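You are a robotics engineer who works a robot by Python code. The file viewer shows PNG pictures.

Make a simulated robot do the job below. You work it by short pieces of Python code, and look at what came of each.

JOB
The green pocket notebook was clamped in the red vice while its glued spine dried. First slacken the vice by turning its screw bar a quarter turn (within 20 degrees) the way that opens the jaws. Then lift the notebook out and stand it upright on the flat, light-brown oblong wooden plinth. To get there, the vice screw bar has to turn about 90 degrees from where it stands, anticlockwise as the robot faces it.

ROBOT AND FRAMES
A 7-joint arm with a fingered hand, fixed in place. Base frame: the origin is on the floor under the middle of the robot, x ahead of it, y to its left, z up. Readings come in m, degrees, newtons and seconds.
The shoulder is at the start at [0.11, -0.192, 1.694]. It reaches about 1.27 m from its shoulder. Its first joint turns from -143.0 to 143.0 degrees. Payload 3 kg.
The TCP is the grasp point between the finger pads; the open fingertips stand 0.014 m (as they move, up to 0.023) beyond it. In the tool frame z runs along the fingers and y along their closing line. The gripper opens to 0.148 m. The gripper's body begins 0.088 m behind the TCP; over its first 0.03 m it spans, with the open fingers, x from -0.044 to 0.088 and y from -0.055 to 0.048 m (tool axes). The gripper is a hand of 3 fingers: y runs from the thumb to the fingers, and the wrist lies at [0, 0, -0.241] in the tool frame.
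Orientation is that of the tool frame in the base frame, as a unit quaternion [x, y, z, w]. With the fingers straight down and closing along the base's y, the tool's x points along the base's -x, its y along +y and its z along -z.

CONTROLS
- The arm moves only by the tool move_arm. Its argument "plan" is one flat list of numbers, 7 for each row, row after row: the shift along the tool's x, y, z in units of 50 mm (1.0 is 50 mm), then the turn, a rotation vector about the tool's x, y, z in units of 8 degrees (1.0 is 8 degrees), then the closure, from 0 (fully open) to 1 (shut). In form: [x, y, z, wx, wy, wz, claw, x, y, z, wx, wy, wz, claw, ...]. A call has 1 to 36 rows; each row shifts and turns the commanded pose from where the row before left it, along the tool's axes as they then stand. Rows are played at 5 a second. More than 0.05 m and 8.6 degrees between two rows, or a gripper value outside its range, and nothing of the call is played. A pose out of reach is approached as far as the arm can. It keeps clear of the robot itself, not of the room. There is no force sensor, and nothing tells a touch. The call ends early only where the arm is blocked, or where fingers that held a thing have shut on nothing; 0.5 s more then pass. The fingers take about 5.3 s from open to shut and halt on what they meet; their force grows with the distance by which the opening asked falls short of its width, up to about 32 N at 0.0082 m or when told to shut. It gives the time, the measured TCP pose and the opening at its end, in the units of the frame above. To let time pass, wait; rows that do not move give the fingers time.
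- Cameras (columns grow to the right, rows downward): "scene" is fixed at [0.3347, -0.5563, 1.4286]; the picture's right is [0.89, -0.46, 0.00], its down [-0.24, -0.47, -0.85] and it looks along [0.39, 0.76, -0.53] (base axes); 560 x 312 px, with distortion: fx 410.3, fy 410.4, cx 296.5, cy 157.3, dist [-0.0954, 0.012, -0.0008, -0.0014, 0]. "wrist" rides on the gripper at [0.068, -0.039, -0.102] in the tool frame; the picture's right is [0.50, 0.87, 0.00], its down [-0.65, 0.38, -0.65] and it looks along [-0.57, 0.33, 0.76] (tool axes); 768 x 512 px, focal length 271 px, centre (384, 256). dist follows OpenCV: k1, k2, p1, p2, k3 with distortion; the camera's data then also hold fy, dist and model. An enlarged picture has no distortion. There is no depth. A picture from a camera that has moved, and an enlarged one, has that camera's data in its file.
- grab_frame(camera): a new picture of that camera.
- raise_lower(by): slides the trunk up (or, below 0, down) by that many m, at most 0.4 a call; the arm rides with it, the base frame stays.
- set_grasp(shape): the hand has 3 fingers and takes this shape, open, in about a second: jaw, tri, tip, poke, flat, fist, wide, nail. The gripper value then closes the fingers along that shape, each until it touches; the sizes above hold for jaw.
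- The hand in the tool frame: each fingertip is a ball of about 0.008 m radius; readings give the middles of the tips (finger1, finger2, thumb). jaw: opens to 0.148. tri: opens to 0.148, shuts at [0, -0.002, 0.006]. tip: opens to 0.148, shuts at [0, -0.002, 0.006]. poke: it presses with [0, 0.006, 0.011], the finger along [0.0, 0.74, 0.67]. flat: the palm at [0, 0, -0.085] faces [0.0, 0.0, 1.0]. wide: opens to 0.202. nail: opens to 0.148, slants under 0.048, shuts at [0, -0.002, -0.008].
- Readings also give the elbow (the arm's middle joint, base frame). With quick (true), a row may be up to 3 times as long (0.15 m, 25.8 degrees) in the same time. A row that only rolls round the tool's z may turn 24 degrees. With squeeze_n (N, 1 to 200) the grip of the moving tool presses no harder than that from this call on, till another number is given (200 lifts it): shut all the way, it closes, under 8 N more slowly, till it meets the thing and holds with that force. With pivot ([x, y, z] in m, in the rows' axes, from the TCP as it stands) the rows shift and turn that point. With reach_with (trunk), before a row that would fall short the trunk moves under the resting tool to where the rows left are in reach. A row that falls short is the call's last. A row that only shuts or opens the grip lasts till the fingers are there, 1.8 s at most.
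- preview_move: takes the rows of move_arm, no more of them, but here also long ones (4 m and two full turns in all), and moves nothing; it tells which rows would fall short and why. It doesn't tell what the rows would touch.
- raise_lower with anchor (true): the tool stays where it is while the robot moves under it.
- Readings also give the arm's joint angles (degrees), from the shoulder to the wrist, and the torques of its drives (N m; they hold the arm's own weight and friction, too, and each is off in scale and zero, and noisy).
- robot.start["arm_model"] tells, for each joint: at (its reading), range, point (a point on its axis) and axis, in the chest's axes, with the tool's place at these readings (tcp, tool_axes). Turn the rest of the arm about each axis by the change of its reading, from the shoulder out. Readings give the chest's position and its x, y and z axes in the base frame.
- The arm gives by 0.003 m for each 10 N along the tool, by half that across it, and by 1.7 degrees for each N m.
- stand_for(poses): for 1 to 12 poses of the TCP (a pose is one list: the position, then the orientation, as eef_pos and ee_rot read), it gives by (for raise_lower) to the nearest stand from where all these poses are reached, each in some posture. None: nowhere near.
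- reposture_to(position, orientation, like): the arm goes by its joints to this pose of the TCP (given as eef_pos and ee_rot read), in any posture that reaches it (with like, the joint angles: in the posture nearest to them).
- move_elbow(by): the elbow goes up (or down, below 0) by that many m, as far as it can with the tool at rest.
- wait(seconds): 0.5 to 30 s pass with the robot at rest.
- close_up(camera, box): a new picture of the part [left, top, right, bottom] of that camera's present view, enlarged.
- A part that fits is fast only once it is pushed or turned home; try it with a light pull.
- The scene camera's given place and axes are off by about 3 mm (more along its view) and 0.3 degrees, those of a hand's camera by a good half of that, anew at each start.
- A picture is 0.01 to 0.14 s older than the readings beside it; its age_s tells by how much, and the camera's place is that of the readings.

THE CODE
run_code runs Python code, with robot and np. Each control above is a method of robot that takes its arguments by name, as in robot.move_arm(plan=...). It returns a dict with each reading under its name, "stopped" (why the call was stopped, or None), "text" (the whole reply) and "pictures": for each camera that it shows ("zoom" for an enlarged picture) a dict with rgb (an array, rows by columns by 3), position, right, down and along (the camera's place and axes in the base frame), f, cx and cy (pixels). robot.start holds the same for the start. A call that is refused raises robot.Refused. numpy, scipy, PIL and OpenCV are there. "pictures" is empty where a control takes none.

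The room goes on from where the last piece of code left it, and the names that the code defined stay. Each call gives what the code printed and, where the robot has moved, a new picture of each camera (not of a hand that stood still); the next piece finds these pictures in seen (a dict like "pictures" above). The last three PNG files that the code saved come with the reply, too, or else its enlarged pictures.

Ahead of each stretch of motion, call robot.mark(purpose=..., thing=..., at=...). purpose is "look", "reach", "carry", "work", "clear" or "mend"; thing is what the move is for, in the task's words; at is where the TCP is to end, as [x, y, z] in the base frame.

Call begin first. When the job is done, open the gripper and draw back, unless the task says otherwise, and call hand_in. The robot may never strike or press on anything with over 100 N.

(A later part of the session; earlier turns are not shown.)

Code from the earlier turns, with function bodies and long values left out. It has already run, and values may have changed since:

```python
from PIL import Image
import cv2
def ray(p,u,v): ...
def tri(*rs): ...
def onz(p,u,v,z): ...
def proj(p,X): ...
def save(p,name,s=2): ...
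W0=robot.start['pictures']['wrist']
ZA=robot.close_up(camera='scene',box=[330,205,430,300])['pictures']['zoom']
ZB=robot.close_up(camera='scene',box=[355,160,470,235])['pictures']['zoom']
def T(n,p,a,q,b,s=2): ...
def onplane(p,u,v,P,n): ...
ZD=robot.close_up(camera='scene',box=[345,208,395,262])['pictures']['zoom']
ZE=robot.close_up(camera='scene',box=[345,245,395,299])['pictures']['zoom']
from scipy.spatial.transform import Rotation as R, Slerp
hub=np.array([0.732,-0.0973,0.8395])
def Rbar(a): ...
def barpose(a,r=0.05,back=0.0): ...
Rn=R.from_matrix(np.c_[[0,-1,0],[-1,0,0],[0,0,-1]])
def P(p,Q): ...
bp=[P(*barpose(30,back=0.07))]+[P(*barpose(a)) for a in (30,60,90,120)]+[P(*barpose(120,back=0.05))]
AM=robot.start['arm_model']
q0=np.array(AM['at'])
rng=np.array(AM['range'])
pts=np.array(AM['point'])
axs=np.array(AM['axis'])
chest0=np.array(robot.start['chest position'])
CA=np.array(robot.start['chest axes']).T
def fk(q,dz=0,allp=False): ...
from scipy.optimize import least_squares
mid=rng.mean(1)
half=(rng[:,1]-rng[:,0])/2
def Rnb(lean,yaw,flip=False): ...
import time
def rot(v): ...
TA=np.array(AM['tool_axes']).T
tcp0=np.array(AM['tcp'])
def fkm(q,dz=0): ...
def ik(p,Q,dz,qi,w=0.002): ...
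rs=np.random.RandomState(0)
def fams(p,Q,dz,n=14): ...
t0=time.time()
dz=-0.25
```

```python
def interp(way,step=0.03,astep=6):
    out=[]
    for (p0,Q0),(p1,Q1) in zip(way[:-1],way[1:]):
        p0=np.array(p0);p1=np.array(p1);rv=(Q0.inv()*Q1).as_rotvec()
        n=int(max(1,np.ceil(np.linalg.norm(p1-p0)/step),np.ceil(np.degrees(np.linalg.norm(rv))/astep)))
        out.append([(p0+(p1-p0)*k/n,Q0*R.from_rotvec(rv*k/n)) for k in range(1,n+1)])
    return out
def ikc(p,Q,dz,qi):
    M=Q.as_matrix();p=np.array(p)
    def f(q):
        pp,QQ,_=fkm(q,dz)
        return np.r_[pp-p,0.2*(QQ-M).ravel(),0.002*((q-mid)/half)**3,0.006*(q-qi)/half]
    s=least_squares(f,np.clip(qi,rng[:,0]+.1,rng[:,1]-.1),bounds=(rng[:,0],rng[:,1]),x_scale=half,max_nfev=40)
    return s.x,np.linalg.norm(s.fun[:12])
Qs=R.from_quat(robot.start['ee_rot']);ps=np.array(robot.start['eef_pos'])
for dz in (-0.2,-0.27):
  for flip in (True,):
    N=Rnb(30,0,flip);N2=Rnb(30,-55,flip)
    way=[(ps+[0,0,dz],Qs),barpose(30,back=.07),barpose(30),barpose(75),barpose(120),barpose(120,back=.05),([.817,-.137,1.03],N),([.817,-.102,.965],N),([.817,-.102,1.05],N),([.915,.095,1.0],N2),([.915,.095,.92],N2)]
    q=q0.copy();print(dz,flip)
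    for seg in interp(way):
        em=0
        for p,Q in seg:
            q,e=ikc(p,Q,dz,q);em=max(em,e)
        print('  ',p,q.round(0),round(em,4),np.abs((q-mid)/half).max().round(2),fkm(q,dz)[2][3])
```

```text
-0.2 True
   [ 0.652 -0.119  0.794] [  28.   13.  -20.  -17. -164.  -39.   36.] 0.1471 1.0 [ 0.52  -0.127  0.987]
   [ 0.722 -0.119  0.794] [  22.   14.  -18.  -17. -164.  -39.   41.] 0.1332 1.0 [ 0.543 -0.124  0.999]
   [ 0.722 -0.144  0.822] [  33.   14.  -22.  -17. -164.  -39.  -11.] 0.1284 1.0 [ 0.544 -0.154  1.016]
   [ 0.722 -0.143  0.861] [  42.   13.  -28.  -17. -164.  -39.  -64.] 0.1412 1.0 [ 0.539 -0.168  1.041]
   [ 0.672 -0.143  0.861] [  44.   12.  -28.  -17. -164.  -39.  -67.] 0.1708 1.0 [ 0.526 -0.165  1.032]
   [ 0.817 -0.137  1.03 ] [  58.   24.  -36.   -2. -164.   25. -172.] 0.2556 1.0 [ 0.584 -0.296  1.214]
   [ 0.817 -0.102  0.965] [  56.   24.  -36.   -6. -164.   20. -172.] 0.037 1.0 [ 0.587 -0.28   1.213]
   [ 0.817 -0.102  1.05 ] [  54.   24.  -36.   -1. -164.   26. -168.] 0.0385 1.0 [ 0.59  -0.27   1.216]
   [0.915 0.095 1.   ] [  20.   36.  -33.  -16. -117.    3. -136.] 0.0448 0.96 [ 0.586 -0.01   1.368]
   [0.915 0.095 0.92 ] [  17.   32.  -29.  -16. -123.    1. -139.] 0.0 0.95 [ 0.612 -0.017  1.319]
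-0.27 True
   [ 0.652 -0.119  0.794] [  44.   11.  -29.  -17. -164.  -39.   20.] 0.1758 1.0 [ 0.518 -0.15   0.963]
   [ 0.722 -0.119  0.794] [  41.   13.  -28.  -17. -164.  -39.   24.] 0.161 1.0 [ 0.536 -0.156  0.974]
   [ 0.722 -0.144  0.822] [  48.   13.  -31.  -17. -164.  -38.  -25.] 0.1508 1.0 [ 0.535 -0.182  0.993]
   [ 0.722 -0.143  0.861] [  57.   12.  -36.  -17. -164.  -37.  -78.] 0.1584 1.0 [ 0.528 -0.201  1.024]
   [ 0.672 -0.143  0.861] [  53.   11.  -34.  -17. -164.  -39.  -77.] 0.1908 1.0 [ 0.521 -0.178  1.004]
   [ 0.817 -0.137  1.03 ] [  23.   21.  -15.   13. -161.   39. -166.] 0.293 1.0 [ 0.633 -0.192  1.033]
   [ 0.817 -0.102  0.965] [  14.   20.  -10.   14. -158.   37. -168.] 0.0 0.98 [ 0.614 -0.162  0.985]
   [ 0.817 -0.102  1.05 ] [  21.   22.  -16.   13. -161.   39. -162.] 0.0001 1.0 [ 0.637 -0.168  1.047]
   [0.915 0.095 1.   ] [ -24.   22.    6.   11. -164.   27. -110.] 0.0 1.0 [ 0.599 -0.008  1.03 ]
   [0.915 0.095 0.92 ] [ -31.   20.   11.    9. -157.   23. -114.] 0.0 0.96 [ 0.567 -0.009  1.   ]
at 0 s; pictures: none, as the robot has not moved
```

```python
for dz in (-0.2,-0.25,-0.3):
  for qi in ([-20,0,10,24,-50,-8,-50.],[20,0,-10,24,50,-8,-140.]):
    N=Rnb(30,0,True);N2=Rnb(30,-55,True)
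    way=[barpose(30,back=.07),barpose(30),barpose(75),barpose(120),barpose(120,back=.05),([.817,-.137,1.03],N),([.817,-.102,.965],N),([.817,-.102,1.05],N),([.915,.095,1.0],N2),([.915,.095,.92],N2)]
    q,e=ik(*way[0],dz,np.array(qi));print(dz,q.round(0),e)
    print('  path',np.array([fkm(q0+(q-q0)*s,dz)[0] for s in np.linspace(0,1,7)]).round(2).tolist())
    for seg in interp(way):
        em=0
        for p,Q in seg:
            q,e=ikc(p,Q,dz,q);em=max(em,e)
        print('  ',p,q.round(0),round(em,4),np.abs((q-mid)/half).max().round(2),fkm(q,dz)[2][3])
```

```text
-0.2 [  2.  -2. -12.  23. -71.   2. -72.] 2.0492668406595625e-06
  path [[0.7, 0.27, 0.95], [0.8, 0.33, 0.91], [0.89, 0.32, 0.87], [0.93, 0.23, 0.82], [0.9, 0.09, 0.77], [0.79, -0.04, 0.76], [0.65, -0.12, 0.79]]
   [ 0.722 -0.119  0.794] [  3.   0. -11.  22. -71.   1. -72.] 0.0 0.43 [ 0.222 -0.034  0.869]
   [ 0.722 -0.144  0.822] [  1.   1.  -9.  22. -86.   0. -98.] 0.0 0.57 [ 0.218 -0.049  0.862]
   [ 0.722 -0.143  0.861] [  -5.    1.   -6.   22. -109.   -2. -113.] 0.0 0.67 [ 0.208 -0.071  0.852]
   [ 0.672 -0.143  0.861] [  -9.   -1.   -5.   23. -107.   -3. -113.] 0.0 0.66 [ 0.155 -0.082  0.854]
   [ 0.817 -0.137  1.03 ] [  -2.   20.    5.   13. -142.   37. -172.] 0.0004 1.0 [ 0.61  -0.186  1.058]
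   [ 0.817 -0.102  0.965] [   4.   18.   -2.   13. -151.   35. -172.] 0.005 1.0 [ 0.588 -0.162  1.016]
   [ 0.817 -0.102  1.05 ] [  -2.   20.    3.   14. -144.   38. -168.] 0.0 0.97 [ 0.619 -0.162  1.066]
   [0.915 0.095 1.   ] [ -34.   21.   14.    8. -155.   23. -115.] 0.0 0.95 [ 0.564 -0.004  1.083]
   [0.915 0.095 0.92 ] [ -38.   19.   15.    5. -150.   19. -120.] 0.0 0.91 [0.542 0.001 1.063]
-0.2 [ -3.  -2.  -9.  24. -61.  -0. -77.] 2.839280456496349e-05
  path [[0.7, 0.27, 0.95], [0.8, 0.34, 0.92], [0.88, 0.33, 0.87], [0.92, 0.24, 0.81], [0.89, 0.1, 0.75], [0.79, -0.03, 0.74], [0.65, -0.12, 0.79]]
   [ 0.722 -0.119  0.794] [ -2.   1.  -8.  22. -61.  -1. -76.] 0.0 0.46 [ 0.213 -0.056  0.858]
   [ 0.722 -0.144  0.822] [ -3.   1.  -7.  22. -81.  -1. -97.] 0.0 0.57 [ 0.211 -0.068  0.854]
   [ 0.722 -0.143  0.861] [  -8.    1.   -5.   21. -111.   -3. -108.] 0.0 0.67 [ 0.205 -0.085  0.849]
   [ 0.672 -0.143  0.861] [ -11.   -1.   -4.   23. -109.   -4. -108.] 0.0 0.67 [ 0.152 -0.097  0.851]
   [ 0.817 -0.137  1.03 ] [  -2.   20.    5.   13. -142.   37. -172.] 0.0004 1.0 [ 0.61  -0.186  1.058]
   [ 0.817 -0.102  0.965] [   4.   18.   -2.   13. -151.   35. -172.] 0.005 1.0 [ 0.588 -0.162  1.016]
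   [ 0.817 -0.102  1.05 ] [  -2.   20.    3.   14. -144.   38. -168.] 0.0 0.97 [ 0.619 -0.162  1.066]
   [0.915 0.095 1.   ] [ -34.   21.   14.    8. -155.   23. -115.] 0.0 0.95 [ 0.564 -0.004  1.083]
   [0.915 0.095 0.92 ] [ -38.   19.   15.    5. -150.   19. -120.] 0.0 0.91 [0.542 0.001 1.063]
-0.25 [-45.  -4.   9.  23. -82. -15. -14.] 7.5698378296310385e-06
  path [[0.7, 0.27, 0.9], [0.77, 0.33, 0.83], [0.8, 0.31, 0.71], [0.79, 0.19, 0.6], [0.74, 0.02, 0.56], [0.7, -0.1, 0.64], [0.65, -0.12, 0.79]]
   [ 0.722 -0.119  0.794] [-42.  -1.  11.  20. -81. -13. -13.] 0.0 0.49 [ 0.214 -0.206  0.822]
   [ 0.722 -0.144  0.822] [-43.  -2.  15.  22. -68. -14. -63.] 0.0 0.45 [ 0.22  -0.25   0.844]
   [ 0.722 -0.143  0.861] [ -48.   -4.   20.   24.  -56.  -18. -111.] 0.0 0.65 [ 0.241 -0.29   0.883]
   [ 0.672 -0.143  0.861] [ -50.   -6.   19.   26.  -59.  -19. -111.] 0.0 0.64 [ 0.206 -0.312  0.888]
   [ 0.817 -0.137  1.03 ] [ -10.   22.   11.   12. -137.   38. -172.] 0.0001 1.0 [ 0.62  -0.181  1.051]
   [ 0.817 -0.102  0.965] [ -10.   20.    9.   12. -138.   36. -172.] 0.0001 1.0 [ 0.598 -0.161  1.006]
   [ 0.817 -0.102  1.05 ] [ -13.   22.   11.   12. -137.   38. -168.] 0.0 0.98 [ 0.625 -0.155  1.062]
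   [0.915 0.095 1.   ] [ -37.   22.   16.    8. -155.   24. -116.] 0.0 0.94 [0.572 0.005 1.068]
   [0.915 0.095 0.92 ] [ -40.   20.   17.    6. -150.   21. -119.] 0.0 0.92 [0.549 0.005 1.038]
-0.25 [-16.  -2.  -3.  27. -54.  -6. -73.] 3.699899484279178e-05
  path [[0.7, 0.27, 0.9], [0.79, 0.35, 0.87], [0.87, 0.35, 0.82], [0.9, 0.25, 0.74], [0.86, 0.11, 0.69], [0.77, -0.03, 0.7], [0.65, -0.12, 0.79]]
   [ 0.722 -0.119  0.794] [-16.   1.  -0.  25. -52.  -7. -71.] 0.0 0.57 [ 0.198 -0.117  0.795]
   [ 0.722 -0.144  0.822] [-28.  -0.   8.  25. -61. -11. -90.] 0.0 0.55 [ 0.203 -0.195  0.809]
   [ 0.722 -0.143  0.861] [ -43.   -3.   18.   25.  -55.  -16. -120.] 0.0 0.7 [ 0.23  -0.272  0.861]
   [ 0.672 -0.143  0.861] [ -46.   -5.   17.   26.  -60.  -18. -117.] 0.0 0.68 [ 0.195 -0.298  0.87 ]
   [ 0.817 -0.137  1.03 ] [ -10.   22.   11.   12. -137.   38. -172.] 0.0001 1.0 [ 0.62  -0.181  1.051]
   [ 0.817 -0.102  0.965] [ -10.   20.    9.   12. -138.   36. -172.] 0.0001 1.0 [ 0.598 -0.161  1.006]
   [ 0.817 -0.102  1.05 ] [ -13.   22.   11.   12. -137.   38. -168.] 0.0 0.98 [ 0.625 -0.155  1.062]
   [0.915 0.095 1.   ] [ -37.   22.   16.    8. -155.   24. -116.] 0.0 0.94 [0.572 0.005 1.068]
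   [0.915 0.095 0.92 ] [ -40.   20.   17.    6. -150.   21. -119.] 0.0 0.92 [0.549 0.005 1.038]
-0.3 [-47.  -5.  13.  26. -65. -18. -28.] 4.511246200236785e-06
  path [[0.7, 0.27, 0.85], [0.77, 0.34, 0.79], [0.8, 0.32, 0.67], [0.78, 0.19, 0.55], [0.74, 0.01, 0.52], [0.7, -0.12, 0.62], [0.65, -0.12, 0.79]]
   [ 0.722 -0.119  0.794] [-44.  -2.  15.  24. -60. -16. -30.] 0.0 0.53 [ 0.228 -0.244  0.794]
   [ 0.722 -0.144  0.822] [-44.  -3.  20.  25. -53. -17. -73.] 0.0 0.57 [ 0.238 -0.288  0.827]
   [ 0.722 -0.143  0.861] [ -47.   -4.   24.   27.  -44.  -20. -118.] 0.0 0.69 [ 0.259 -0.318  0.867]
   [ 0.672 -0.143  0.861] [ -48.   -7.   23.   28.  -49.  -22. -117.] 0.0 0.68 [ 0.227 -0.338  0.87 ]
   [ 0.817 -0.137  1.03 ] [ -14.   23.   14.   11. -136.   39. -172.] 0.0018 1.0 [ 0.63  -0.174  1.042]
   [ 0.817 -0.102  0.965] [ -16.   21.   13.   12. -135.   37. -172.] 0.0 1.0 [ 0.608 -0.155  0.995]
   [ 0.817 -0.102  1.05 ] [ -18.   24.   15.   11. -136.   39. -170.] 0.0001 1.0 [ 0.63  -0.144  1.061]
   [0.915 0.095 1.   ] [ -38.   24.   17.    7. -156.   25. -116.] 0.0 0.95 [0.582 0.012 1.051]
   [0.915 0.095 0.92 ] [ -41.   21.   18.    6. -152.   22. -118.] 0.0 0.93 [0.559 0.009 1.013]
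-0.3 [-32.  -3.   6.  28. -61. -13. -51.] 6.821233346866002e-05
  path [[0.7, 0.27, 0.85], [0.78, 0.35, 0.81], [0.85, 0.33, 0.73], [0.86, 0.22, 0.63], [0.82, 0.06, 0.59], [0.74, -0.07, 0.65], [0.65, -0.12, 0.79]]
   [ 0.722 -0.119  0.794] [-31.  -0.   9.  26. -53. -13. -53.] 0.0 0.61 [ 0.211 -0.195  0.761]
   [ 0.722 -0.144  0.822] [-38.  -2.  16.  27. -50. -16. -85.] 0.0 0.61 [ 0.226 -0.265  0.8  ]
   [ 0.722 -0.143  0.861] [ -45.   -4.   23.   27.  -44.  -19. -121.] 0.0 0.7 [ 0.255 -0.313  0.858]
   [ 0.672 -0.143  0.861] [ -47.   -6.   22.   29.  -49.  -21. -119.] 0.0 0.69 [ 0.223 -0.335  0.864]
   [ 0.817 -0.137  1.03 ] [ -14.   23.   14.   11. -136.   39. -172.] 0.0018 1.0 [ 0.63  -0.174  1.042]
   [ 0.817 -0.102  0.965] [ -16.   21.   13.   12. -135.   37. -172.] 0.0 1.0 [ 0.608 -0.155  0.995]
   [ 0.817 -0.102  1.05 ] [ -18.   24.   15.   11. -136.   39. -170.] 0.0001 1.0 [ 0.63  -0.144  1.061]
   [0.915 0.095 1.   ] [ -38.   24.   17.    7. -156.   25. -116.] 0.0 0.95 [0.582 0.012 1.051]
   [0.915 0.095 0.92 ] [ -41.   21.   18.    6. -152.   22. -118.] 0.0 0.93 [0.559 0.009 1.013]
at 0 s; pictures: none, as the robot has not moved
```

```python
def rows_from(p0,Q0,poses,claw):
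    rows=[];p=np.array(p0,float);Q=Q0
    cl=claw if hasattr(claw,'__len__') else [claw]*len(poses)
    for (p1,Q1),c in zip(poses,cl):
        p1=np.array(p1,float)
        rows+=list(Q.inv().apply(p1-p)/0.05)+list(np.degrees((Q.inv()*Q1).as_rotvec())/8)+[c]
        p,Q=p1,Q1
    return [float(v) for v in rows]
up=np.array([0,0,0.25])
pp,QQ=barpose(30,back=.07)
poses=sum(interp([(ps,Qs),(pp+up,QQ)],0.04,7),[])
r=robot.preview_move(plan=rows_from(ps,Qs,poses,0.0));print(len(poses),{k:v for k,v in r.items() if k!='pictures'})
```

```text
14 {'stopped': None, 'text': "would fall short: row 12 (row 12: the arm would meet the robot's body; short by 0.025 m and 6.0 degrees; another posture of the arm reaches the last pose; with reach_with the robot looks for a place from which the rows are in reach)\nfingertips at the last pose, as now bent (base frame): [[0.657, -0.117, 0.962], [0.656, -0.046, 1.085], [0.656, -0.188, 1.084]]", 'would fall short': "row 12 (row 12: the arm would meet the robot's body; short by 0.025 m and 6.0 degrees; another posture of the arm reaches the last pose; with reach_with the robot looks for a place from which the rows are in reach)", 'fingertips at the last pose, as now bent (base frame)': [[0.657, -0.117, 0.962], [0.656, -0.046, 1.085], [0.656, -0.188, 1.084]]}
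at 0 s; pictures: scene, wrist
```

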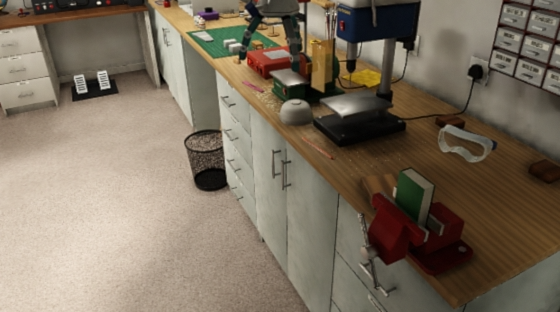

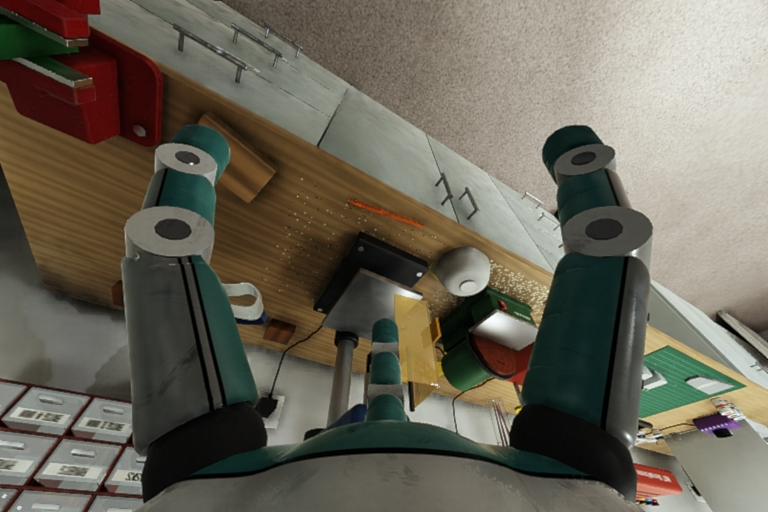

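```python
def prev(way,dz,p0=ps,Q0=Qs):
    w=[(np.array(p)-[0,0,dz],Q) for p,Q in way]
    r=robot.preview_move(plan=rows_from(p0,Q0,w,0.0))
    return r['text'].split('\n')[0]
N=Rnb(30,0,True);N2=Rnb(30,-55,True)
rest=[barpose(30),barpose(75),barpose(120),barpose(120,back=.04),([.817,-.137,1.03],N),([.817,-.102,.965],N),([.817,-.102,1.05],N),([.915,.095,1.0],N2),([.915,.095,.92],N2)]
for dz in (-0.1,-0.15,-0.2,-0.25,-0.3,-0.4):
    print(dz,prev([barpose(30,back=.05)]+rest,dz))
```

```text
-0.1 every row is in reach
-0.15 every row is in reach
-0.2 would fall short: row 6, 8 (row 6: joint 3, 6 at its end (1 is at the shoulder); short by 0.007 m and 5.0 degrees; another posture of the arm reaches the last pose; with reach_with the robot looks for a place from which the rows are in reach)
-0.25 would fall short: row 1, 6, 7, 8, 9 (row 1: the arm would meet the robot's body; short by 0.036 m and 9.0 degrees; another posture of the arm reaches the last pose; with reach_with the robot looks for a place from which the rows are in reach)
-0.3 would fall short: row 1, 6, 7, 8, 9, 10 (row 1: the arm would meet the robot's body; short by 0.046 m and 11.0 degrees; another posture of the arm reaches the last pose; with reach_with the robot looks for a place from which the rows are in reach)
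-0.4 would fall short: row 1, 5, 6, 7, 8, 9, 10 (row 1: the arm would meet the robot's body; short by 0.032 m and 8.0 degrees; another posture of the arm reaches the last pose; with reach_with the robot looks for a place from which the rows are in reach)
at 0 s; pictures: scene, wrist
```

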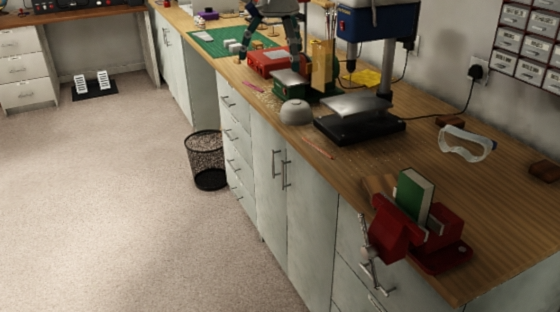

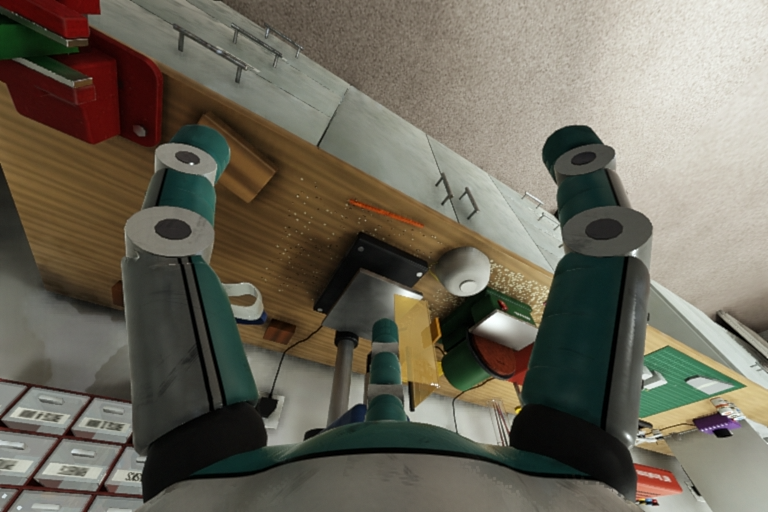

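```python
def ease(n):
    s=np.arange(1,n+1)/n
    return 0.45*s+0.55*(3*s**2-2*s**3)
def bez(ctrl,s):
    c=[np.array(x,float) for x in ctrl]
    while len(c)>1: c=[a*(1-s)+b*s for a,b in zip(c[:-1],c[1:])]
    return c[0]
def curve(ctrl,Q0,Q1,n,rf=lambda s:s):
    rv=(Q0.inv()*Q1).as_rotvec()
    return [(bez(ctrl,s),Q0*R.from_rotvec(rv*rf(s))) for s in ease(n)]
def handpts(c):
    r=0.008+0.074*(1-c);L=[]
    for d in ([.866,.5],[-.866,.5],[0,-1]):
        d=np.array(d)
        for rr,z,rad in ((r,0.014,.009),(r+.006,-.01,.012),(r*.6+.035,-.04,.014),(.045,-.085,.016)): L.append([*(d*rr),z,rad])
    L+=[[.068,-.039,-.11,.03],[0,0,-.13,.055],[0,0,-.2,.06],[0,0,-.26,.06]]
    return np.array(L)
def boxd(X,lo,hi): return np.linalg.norm(np.maximum(0,np.maximum(np.array(lo)-X,X-np.array(hi))),axis=1)
def segd(X,a,b):
    t=np.clip((X-a)@(b-a)/((b-a)@(b-a)),0,1);return np.linalg.norm(X-a-t[:,None]*(b-a),axis=1)
def clear(poses,cl,ang):
    u=np.array([0,np.sin(np.radians(ang)),np.cos(np.radians(ang))]);res=[]
    for (p,Q),c in zip(poses,cl):
        H=handpts(c);X=Q.apply(H[:,:3])+p;r=H[:,3]
        res.append([(segd(X,hub-.08*u,hub+.08*u)-.007-r).min(),(boxd(X,[.75,-.135,.82],[.81,-.06,.918])-r).min(),(boxd(X,[.785,-.17,.89],[.87,-.025,.918])-r).min(),(boxd(X,[.808,-.137,.85],[.838,-.066,.994])-r).min(),(boxd(X,[.826,-.3,0],[1.5,2,.81])-r).min()])
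    return np.array(res)
dz=-0.15
pre,Qpre=barpose(30,r=0.052,back=.05)
p1=ps+[0,0,dz]
path=curve([p1,[0.645,0.0,0.83],pre],Qs,Qpre,16)
cl=list(np.linspace(0.04,0.6,16))
print(clear(path,np.maximum(0,np.array(cl)-.1),30).min(0))
rows=np.array(rows_from(p1,Qs,path,cl)).reshape(-1,7)
print(np.linalg.norm(rows[:,:3],axis=1).max(),np.linalg.norm(rows[:,3:6],axis=1).max())
print(prev(path+rest,dz))
```

```text
[0.034 0.054 0.093 0.115 0.124]
0.7629044381441248 0.9323733682003092
every row is in reach
at 0 s; pictures: scene, wrist
```

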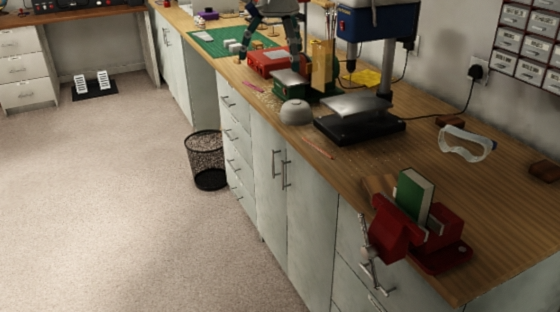

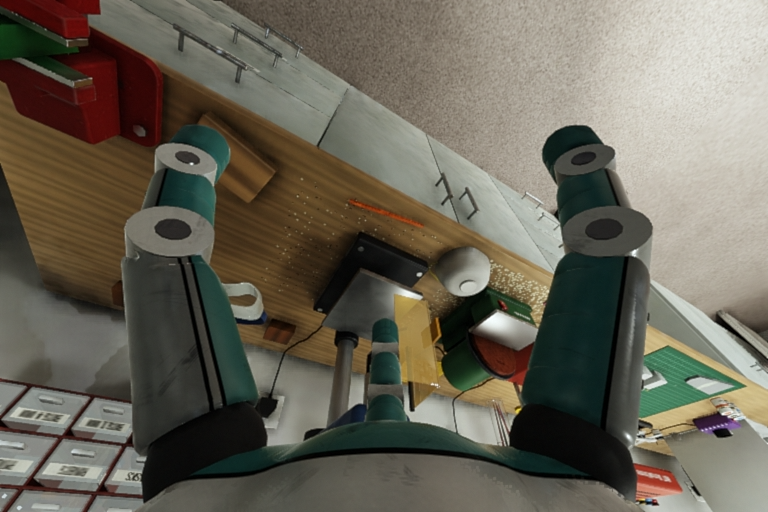

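```python
def cur(r): return np.array(r['eef_pos']),R.from_quat(r['ee_rot'])
robot.mark(purpose='reach',thing='vice screw bar',at=[float(v) for v in pre])
r=robot.raise_lower(by=-0.15);print(r['text'])
W1=robot.grab_frame(camera='wrist')['pictures']['wrist']
pc,Qc=cur(r)
plan=rows_from(pc,Qc,path,cl)
pv=robot.preview_move(plan=plan)['text'];print(pv)
if pv.startswith('every'):
    r=robot.move_arm(plan=plan);print(r['text']);print(pre,Qpre.as_quat())
save(W1,'a.png',1)
```

```text
t: 2.3
eef_pos: [0.7073, 0.2656, 0.9959]
ee_rot: [0.0, 1.0, -0.001, -0.001]
finger_gap: 0.1477
shape: jaw
fingertips: [[0.0711, 0.0413, 0.0068], [-0.071, 0.0405, 0.0061], [0.0005, -0.0818, 0.0066]]
joint angles: [9.6, 32.7, -32.3, -2.9, 7.3, -27.3, -36.2]
joint torques: [-0.22, 17.98, 0.31, 4.78, -0.24, -0.16, 0.04]
elbow: [0.559, 0.0639, 1.3754]
trunk travel left (down, up): [-0.662, 0.228]
chest position: [0.003, -0.002, 1.4582]
chest axes: [[1.0, 0.0, -0.002], [0.0, 1.0, 0.0003], [0.002, -0.0003, 1.0]]
would fall short: row 2, 3, 4, 5, 6, 7, 8, 9, 10, 11, 12, 13, 14, 15, 16 (row 2: joint 2, 3 at its end (1 is at the shoulder); short by 0.018 m and 3.0 degrees; another posture of the arm reaches the last pose; with reach_with the robot looks for a place from which the rows are in reach)
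fingertips at the last pose, as now bent (base frame): [[0.676, -0.119, 0.708], [0.676, -0.048, 0.831], [0.676, -0.19, 0.831]]
at 2 s; pictures: scene, wrist, a.png
```

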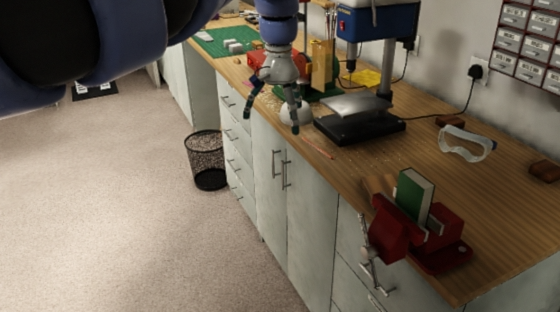

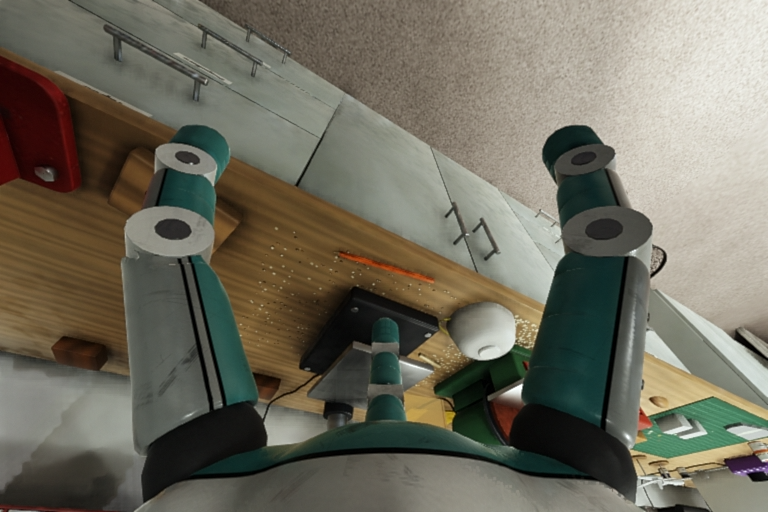

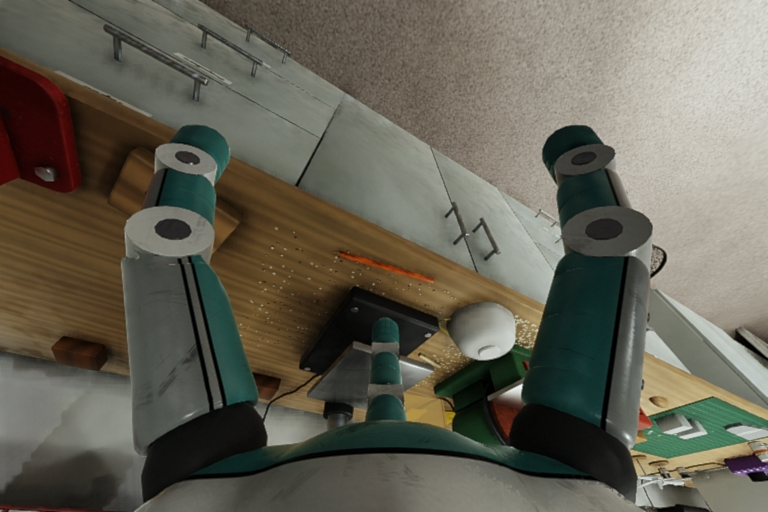

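```python
def prev(way,p0=None,Q0=None):
    p0=pc if p0 is None else p0;Q0=Qc if Q0 is None else Q0
    return robot.preview_move(plan=rows_from(p0,Q0,way,0.0))['text'].split('\n')[0][:170]
cands={}
for cn,c in [('str',(pc+pre)/2),('bow',[0.645,0.0,0.83]),('down',[0.68,0.15,0.80]),('down2',[0.68,0.24,0.80]),('side',[0.67,0.0,0.92])]:
    for pw in (1,1.3,1.7):
        pa=curve([pc,c,pre],Qc,Qpre,18,lambda s:s**pw)
        cands[cn,pw]=pa
        print(cn,pw,clear(pa,np.linspace(0,.5,18),30).min().round(3),prev(pa+rest))
```

```text
str 1 0.019 every row is in reach
str 1.3 0.019 every row is in reach
str 1.7 0.019 every row is in reach
bow 1 0.035 every row is in reach
bow 1.3 0.035 every row is in reach
bow 1.7 0.035 every row is in reach
down 1 0.026 would fall short: row 23, 24, 25, 26, 27 (row 23: joint 3, 5 at its end (1 is at the shoulder); short by 0.138 m and 88.0 degrees; another posture of the arm reaches the 
down 1.3 0.026 every row is in reach
down 1.7 0.025 every row is in reach
down2 1 0.028 would fall short: row 23, 24, 25, 26, 27 (row 23: joint 3, 5 at its end (1 is at the shoulder); short by 0.138 m and 88.0 degrees; another posture of the arm reaches the 
down2 1.3 0.027 would fall short: row 23, 24, 25, 26, 27 (row 23: joint 3, 5 at its end (1 is at the shoulder); short by 0.138 m and 88.0 degrees; another posture of the arm reaches the 
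down2 1.7 0.027 every row is in reach
side 1 0.022 every row is in reach
side 1.3 0.023 every row is in reach
side 1.7 0.025 every row is in reach
at 2 s; pictures: scene, wrist
```

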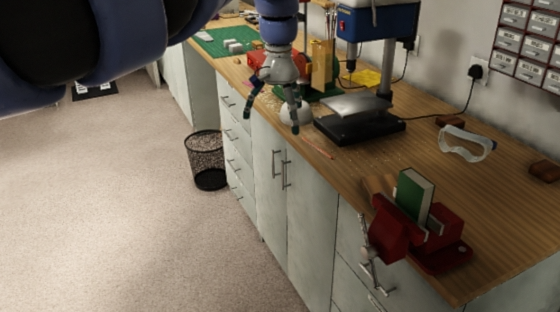

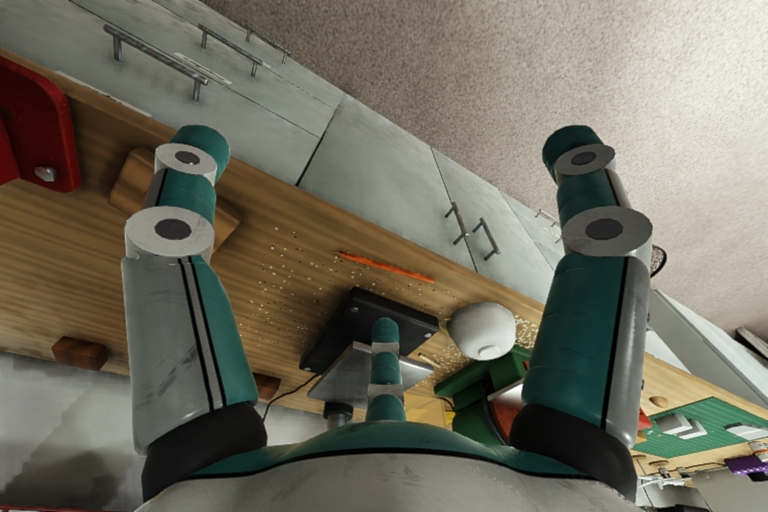

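```python
def go(poses,cl,check=True,**kw):
    global pc,Qc,r
    plan=rows_from(pc,Qc,poses,cl)
    rows=np.array(plan).reshape(-1,7)
    print('max step',np.linalg.norm(rows[:,:3],axis=1).max().round(2),np.linalg.norm(rows[:,3:6],axis=1).max().round(2))
    if check:
        pv=robot.preview_move(plan=plan)['text']
        if not pv.startswith('every'): print(pv);return False
    r=robot.move_arm(plan=plan,**kw);print(r['text'])
    pm,Qm=cur(r);pc,Qc=np.array(poses[-1][0],float),poses[-1][1]
    print('err mm',((pm-pc)*1000).round(1),'deg',np.degrees((Qm*Qc.inv()).as_rotvec()).round(2))
    return r['stopped'] is None
np.set_printoptions(precision=4,suppress=True)
go(cands['bow',1.3],list(np.minimum(0.6,np.linspace(0.036,0.65,18))))
```

```text
max step 0.68 0.91
would fall short: row 3, 4, 5, 6, 7, 8, 9, 10, 11, 12, 13, 14, 15, 16, 17, 18 (row 3: joint 2, 3 at its end (1 is at the shoulder); short by 0.026 m and 3.0 degrees; another posture of the arm reaches the last pose; with reach_with the robot looks for a place from which the rows are in reach)
fingertips at the last pose, as now bent (base frame): [[0.676, -0.119, 0.708], [0.676, -0.048, 0.831], [0.676, -0.19, 0.831]]
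at 2 s; pictures: scene, wrist
```

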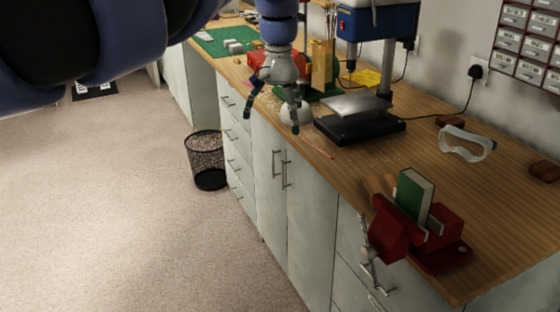

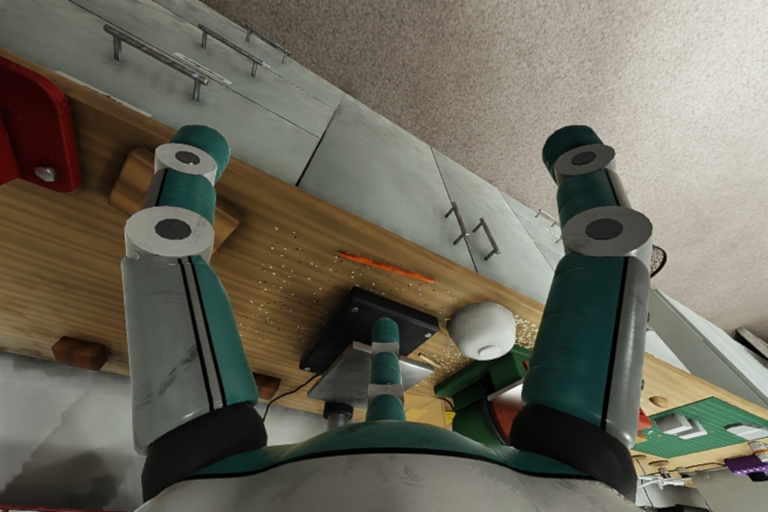

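```python
for k,pa in cands.items():
    rows=np.array(rows_from(pc,Qc,pa,0)).reshape(-1,7)
    print(k,np.linalg.norm(rows[:,3:6],axis=1).max().round(2),prev(pa))
```

```text
('str', 1) 0.83 every row is in reach
('str', 1.3) 0.91 every row is in reach
('str', 1.7) 1.03 every row is in reach
('bow', 1) 0.83 every row is in reach
('bow', 1.3) 0.91 every row is in reach
('bow', 1.7) 1.03 every row is in reach
('down', 1) 0.83 every row is in reach
('down', 1.3) 0.91 every row is in reach
('down', 1.7) 1.03 every row is in reach
('down2', 1) 0.83 every row is in reach
('down2', 1.3) 0.91 every row is in reach
('down2', 1.7) 1.03 every row is in reach
('side', 1) 0.83 every row is in reach
('side', 1.3) 0.91 every row is in reach
('side', 1.7) 1.03 every row is in reach
at 2 s; pictures: scene, wrist
```

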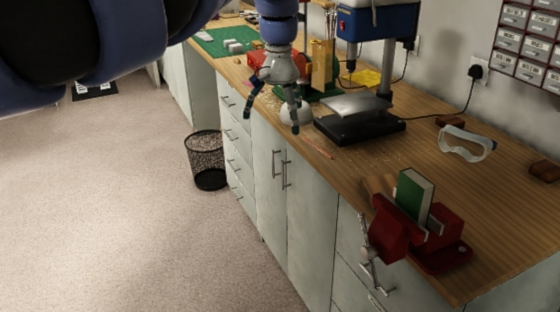

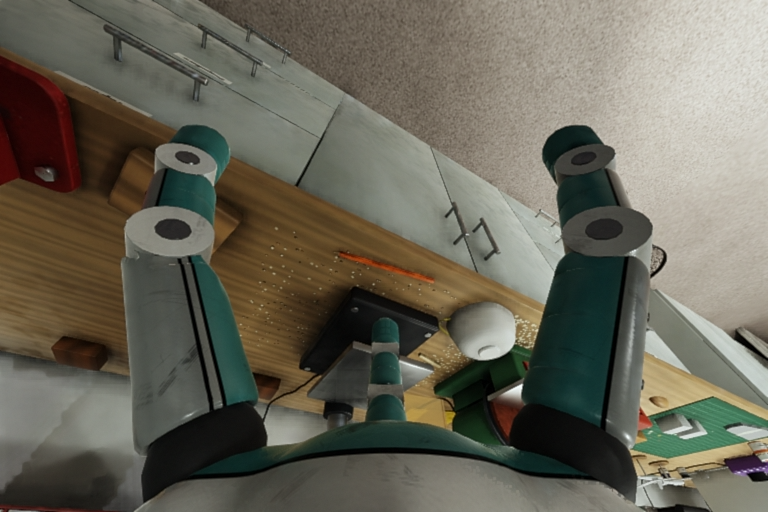

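```python
def prevc(way,cl): return robot.preview_move(plan=rows_from(pc,Qc,way,cl))['text'].split('\n')[0][:150]
for k in [('bow',1),('bow',1.3),('down',1.3),('down',1.7)]:
    for n,cl in [('const',[0.6]*18),('late',[0]*6+[0.6]*12),('late ramp',[0]*6+list(np.linspace(.05,.6,12))),('ramp',list(np.linspace(.03,.6,18)))]:
        print(k,n,prevc(cands[k],cl))
```

```text
('bow', 1) const every row is in reach
('bow', 1) late every row is in reach
('bow', 1) late ramp every row is in reach
('bow', 1) ramp would fall short: row 2, 3, 4, 5, 6, 7, 8, 9, 10, 11, 12, 13, 14, 15, 16, 17, 18 (row 2: joint 2, 3 at its end (1 is at the shoulder); short by 0.011 
('bow', 1.3) const every row is in reach
('bow', 1.3) late every row is in reach
('bow', 1.3) late ramp every row is in reach
('bow', 1.3) ramp would fall short: row 3, 4, 5, 6, 7, 8, 9, 10, 11, 12, 13, 14, 15, 16, 17, 18 (row 3: joint 2, 3 at its end (1 is at the shoulder); short by 0.026 m a
('down', 1.3) const every row is in reach
('down', 1.3) late every row is in reach
('down', 1.3) late ramp every row is in reach
('down', 1.3) ramp would fall short: row 4, 5, 6, 7, 8, 9, 10, 11, 12, 13, 14, 15, 16, 17, 18 (row 4: joint 2, 3 at its end (1 is at the shoulder); short by 0.012 m and 
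('down', 1.7) const every row is in reach
('down', 1.7) late every row is in reach
('down', 1.7) late ramp every row is in reach
('down', 1.7) ramp would fall short: row 5, 6, 7, 8, 9, 10, 11, 12, 13, 14, 15, 16, 17, 18 (row 5: joint 2, 3 at its end (1 is at the shoulder); short by 0.009 m and 1.0
at 2 s; pictures: scene, wrist
```

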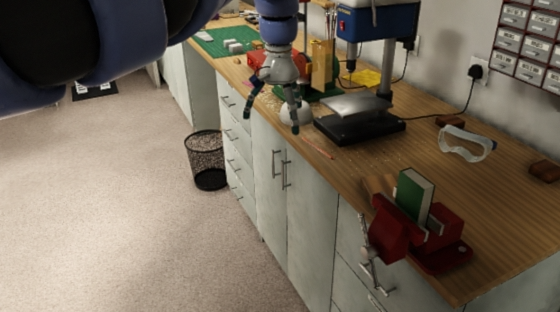

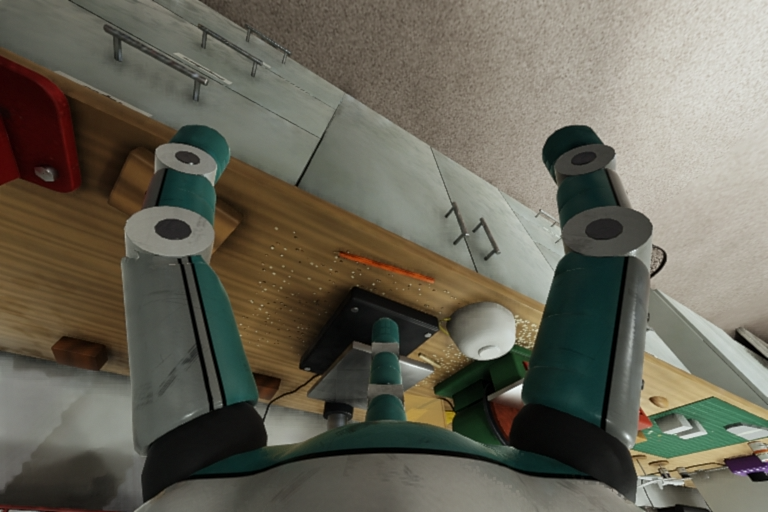

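```python
go(cands['bow',1.3],0.6)
```

```text
max step 0.68 0.91
t: 9.9
eef_pos: [0.6696, -0.1217, 0.789]
ee_rot: [-0.184, 0.682, -0.185, 0.683]
finger_gap: 0.0571
shape: jaw
fingertips: [[0.0313, 0.0171, 0.0055], [-0.0324, 0.018, 0.006], [0.0007, -0.0386, 0.0067]]
joint angles: [11.4, -5.4, -10.5, 20.4, -41.5, 8.5, -102.5]
joint torques: [-0.21, 6.64, -6.55, 4.83, -0.02, 0.67, 0.03]
elbow: [0.1423, -0.092, 0.8818]
joints allow a turn about the tool's z of: [350.0, -90.0]
trunk travel left (down, up): [-0.662, 0.228]
chest position: [0.0001, -0.0014, 1.4584]
chest axes: [[1.0, 0.0, -0.0005], [0.0, 1.0, 0.001], [0.0005, -0.001, 1.0]]
err mm [-2.4 -2.1 -3.3] deg [-0.25 -0.1  -0.06]
at 10 s; pictures: scene, wrist
```

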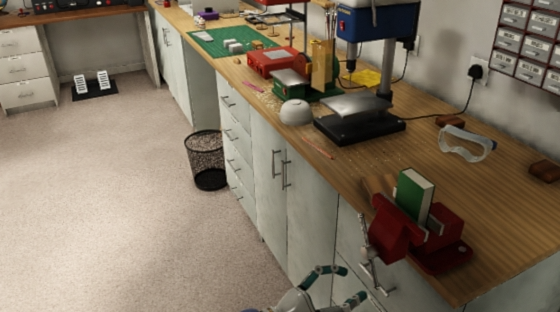

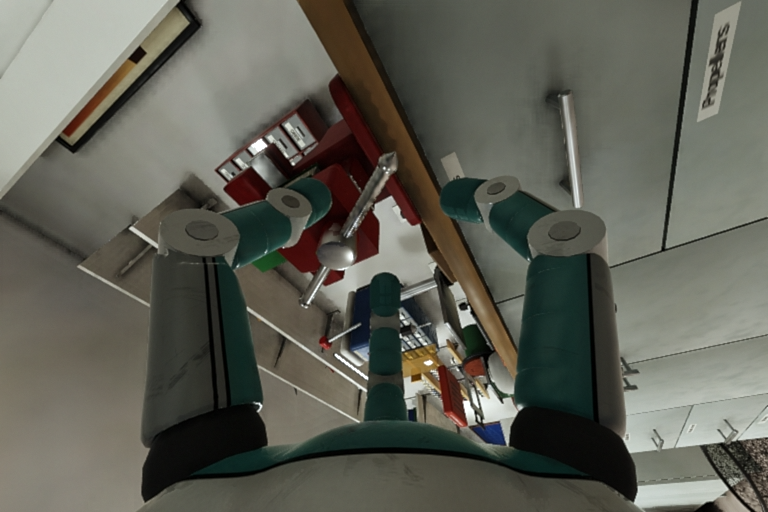

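```python
WD=robot.close_up(camera='wrist',box=[220,140,490,320])['pictures']['zoom']
save(WD,'a.png',2)
u30=np.array([0,.5,.866])
print([proj(WD,X)*2 for X in (hub+.0765*u30,hub-.0765*u30,[.7215,-.0973,.8403])])
```

```text
[array([491.9475, 884.9407]), array([986.7495,  52.1381]), array([671.7732, 608.7826])]
at 10 s; pictures: a.png
```

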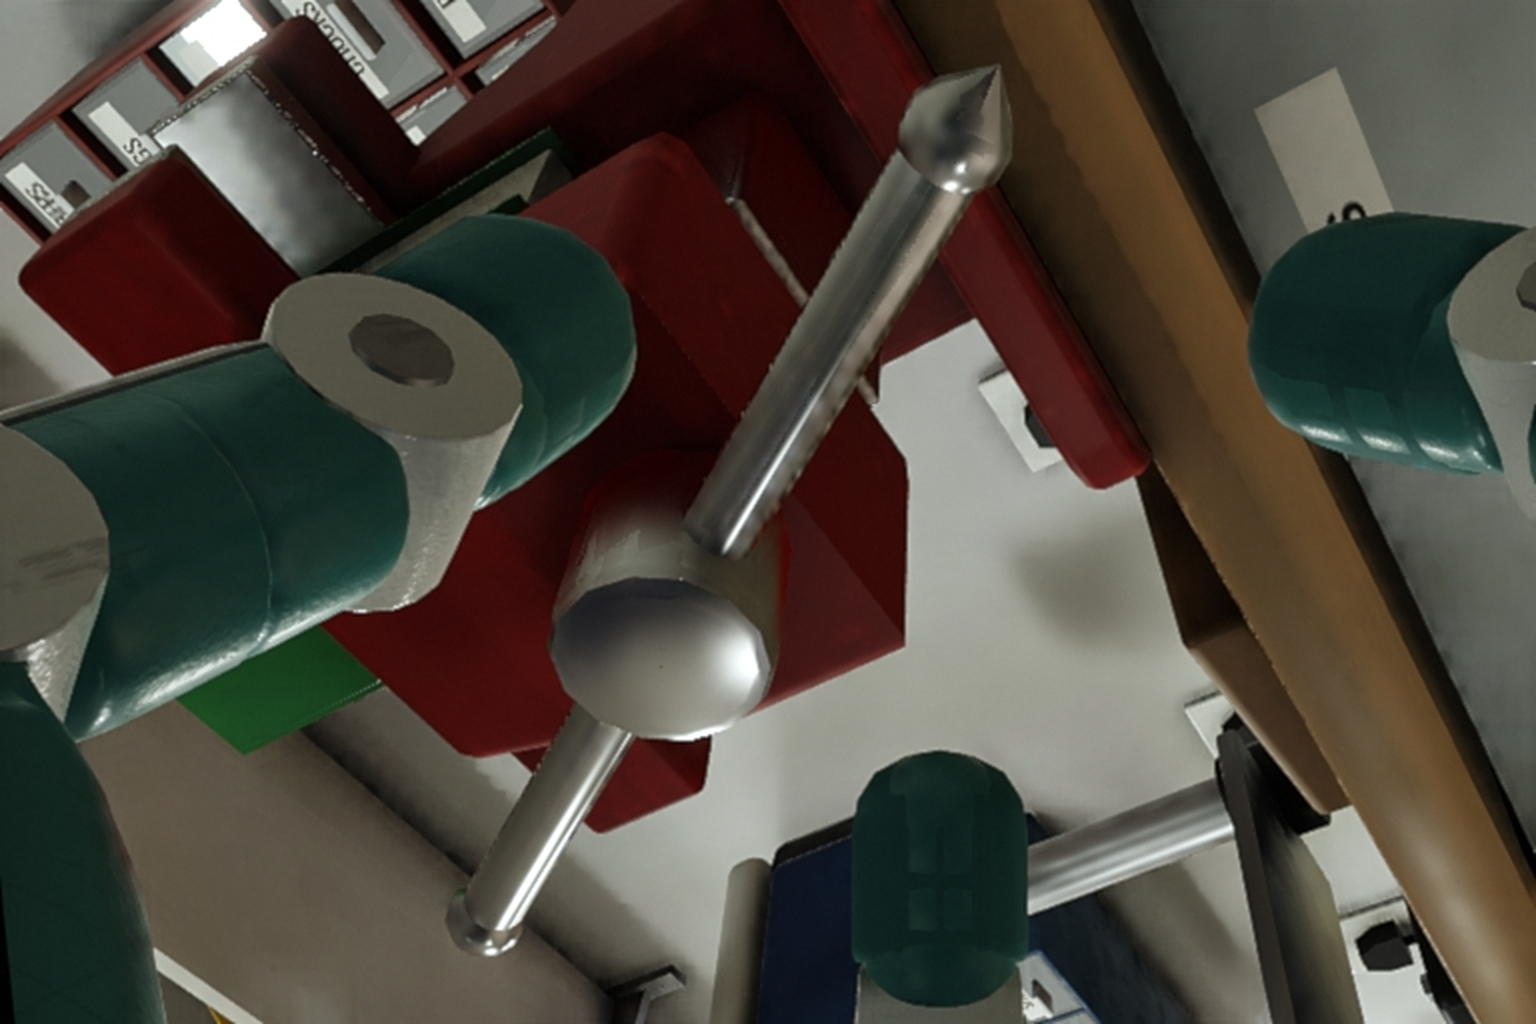

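```python
h=lambda u,v:(u/2,v/2)
hf=T('hub face',ZD,(496,523),WD,h(660,661))
bt=T('top ball',ZD,(456,84),WD,h(484,918))
bb=T('bot ball',ZE,(634,491),WD,h(957,132))
tip=T('bot tip',ZE,(645,529),WD,h(1000,65))
cb=T('body corner bottom -y',ZA,(603,391),WD,h(668,131))
nbc=T('nb top front -y',ZB,(651,241),WD,h(246,754))
rp=T('rear plate -y top inner',ZB,(800,547),WD,h(150,131))
d=bt-bb;print((bt+bb)/2,np.linalg.norm(d),np.degrees(np.arctan2(d[1],d[2])))
print('bar dia',85/2/WD['f']*((bb*.7+bt*.3-WD['position'])@WD['along']),'hub dia',220/2/WD['f']*((hf-WD['position'])@WD['along']))
```

```text
hub face [ 0.7178 -0.0969  0.8427] [0.0032 0.0032]
top ball [ 0.7296 -0.0589  0.9076] [0.0028 0.0028]
bot ball [ 0.7281 -0.1351  0.7778] [0.0041 0.0041]
bot tip [ 0.7291 -0.1385  0.7707] [0.0039 0.0039]
body corner bottom -y [ 0.7574 -0.1344  0.8185] [0.0045 0.0045]
nb top front -y [ 0.8125 -0.0916  0.9779] [0.0313 0.0313]
rear plate -y top inner [ 0.8362 -0.1673  0.922 ] [0.0037 0.0037]
[ 0.7288 -0.097   0.8427] 0.1506152452825798 30.4245257326661
bar dia 0.010277472323051096 hub dia 0.027907648601148714
at 10 s; pictures: none, as the robot has not moved
```

```python
for x in (0.722,0.726,0.730,0.734,0.738):
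    a=onplane(WD,*h(484,918),[x,0,0],[1,0,0]);b=onplane(WD,*h(957,132),[x,0,0],[1,0,0]);d=a-b
    print(x,(a+b)/2,np.linalg.norm(d).round(4),np.degrees(np.arctan2(d[1],d[2])).round(1),'hub face',onplane(WD,*h(660,661),[x-.011,0,0],[1,0,0]))
pm,Qm=cur(r);tips=Qm.apply(r['fingertips'])+pm
from PIL import ImageDraw
def overlay(p,Xs,name,s=2,rad=None):
    im=Image.fromarray(p['rgb']);im=im.resize((im.width*s,im.height*s),Image.LANCZOS);D=ImageDraw.Draw(im)
    for X in Xs:
        u,v=proj(p,X)*s;D.ellipse([u-2,v-2,u+2,v+2],fill='yellow')
        if rad:
            q=rad*p['f']*s/((np.array(X)-p['position'])@p['along']);D.ellipse([u-q,v-q,u+q,v+q],outline='yellow')
    im.save(name)
ZF=robot.close_up(camera='scene',box=[280,245,400,312])['pictures']['zoom']
overlay(ZF,tips,'a.png',2,.008)
overlay(WD,tips,'b.png',1,.008)
```

```text
0.722 [ 0.722  -0.0974  0.8403] 0.1433 30.0 hub face [ 0.711  -0.0976  0.8402]
0.726 [ 0.726  -0.095   0.8427] 0.147 30.0 hub face [ 0.715  -0.095   0.8428]
0.73 [ 0.73   -0.0927  0.8451] 0.1508 30.0 hub face [ 0.719  -0.0925  0.8453]
0.734 [ 0.734  -0.0903  0.8474] 0.1545 30.0 hub face [ 0.723  -0.0899  0.8479]
0.738 [ 0.738  -0.088   0.8498] 0.1582 30.0 hub face [ 0.727  -0.0874  0.8504]
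at 10 s; pictures: a.png, b.png
```

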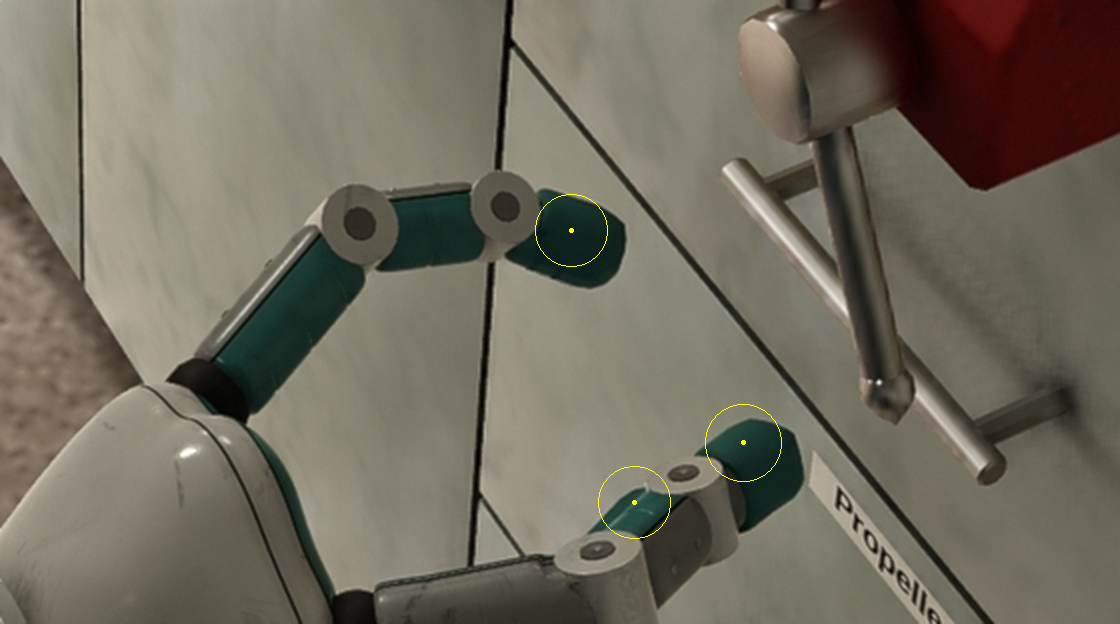

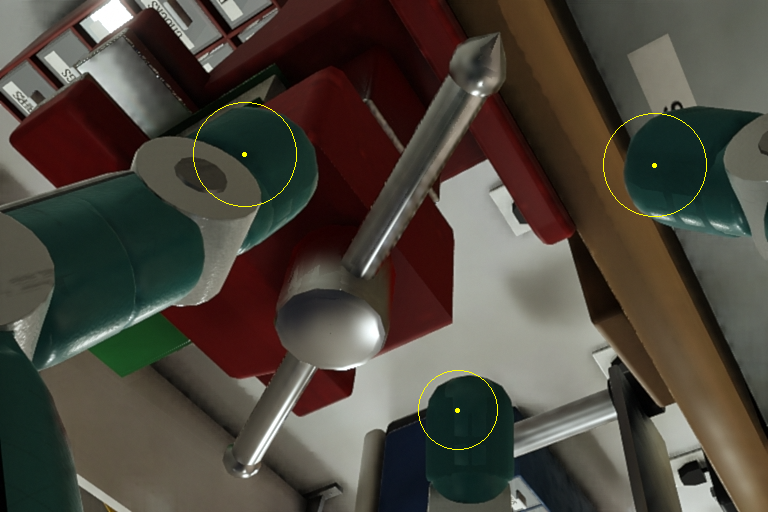

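```python
def sh(p,a,b):
    q=dict(p);q['position']=p['position']-a*p['right']-b*p['down'];return q
cs=lambda p:sh(p,.0027,.0033);cw=lambda p:sh(p,.002,.0012)
hf=T('hub face',cs(ZD),(496,523),cw(WD),h(660,661))
bt=T('top ball',cs(ZD),(456,84),cw(WD),h(484,918))
bb=T('bot ball',cs(ZE),(634,491),cw(WD),h(957,132))
cb=T('body corner bottom -y',cs(ZA),(603,391),cw(WD),h(668,131))
d=bt-bb;print((bt+bb)/2,np.linalg.norm(d),np.degrees(np.arctan2(d[1],d[2])))
print('cam in tool',Qm.inv().apply(WD['position']-pm),Qm.inv().apply(WD['right']),Qm.inv().apply(WD['along']))
print('cam in tool0',Qs.inv().apply(W0['position']-ps),Qs.inv().apply(W0['right']),Qs.inv().apply(W0['along']))
hub=(bt+bb)/2
turn=[barpose(a,r=.052) for a in np.arange(35,125.1,5)]
print(prevc([barpose(30,.052,.025),barpose(30,.052)]+turn,[.6,.6]+[1]*len(turn)))
print(prevc([barpose(30,.052,.025),barpose(30,.052)]+turn+rest[3:],[.6,.6]+[1]*len(turn)+[.6]*3+[1]*3))
```

```text
hub face [ 0.7178 -0.0961  0.845 ] [0.0006 0.0006]
top ball [ 0.7296 -0.058   0.9103] [0.0003 0.0003]
bot ball [ 0.7274 -0.1348  0.7798] [0.0014 0.0014]
body corner bottom -y [ 0.7566 -0.1341  0.8205] [0.0072 0.0072]
[ 0.7285 -0.0964  0.8451] 0.1513665211042777 30.472108977695566
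cam in tool [ 0.0678 -0.0374 -0.1014] [0.4975 0.8675 0.0002] [-0.5681  0.3256  0.7559]
cam in tool0 [ 0.0677 -0.0379 -0.1006] [ 0.4991  0.8665 -0.0014] [-0.5668  0.3277  0.7558]
every row is in reach
every row is in reach
at 10 s; pictures: scene, wrist
```

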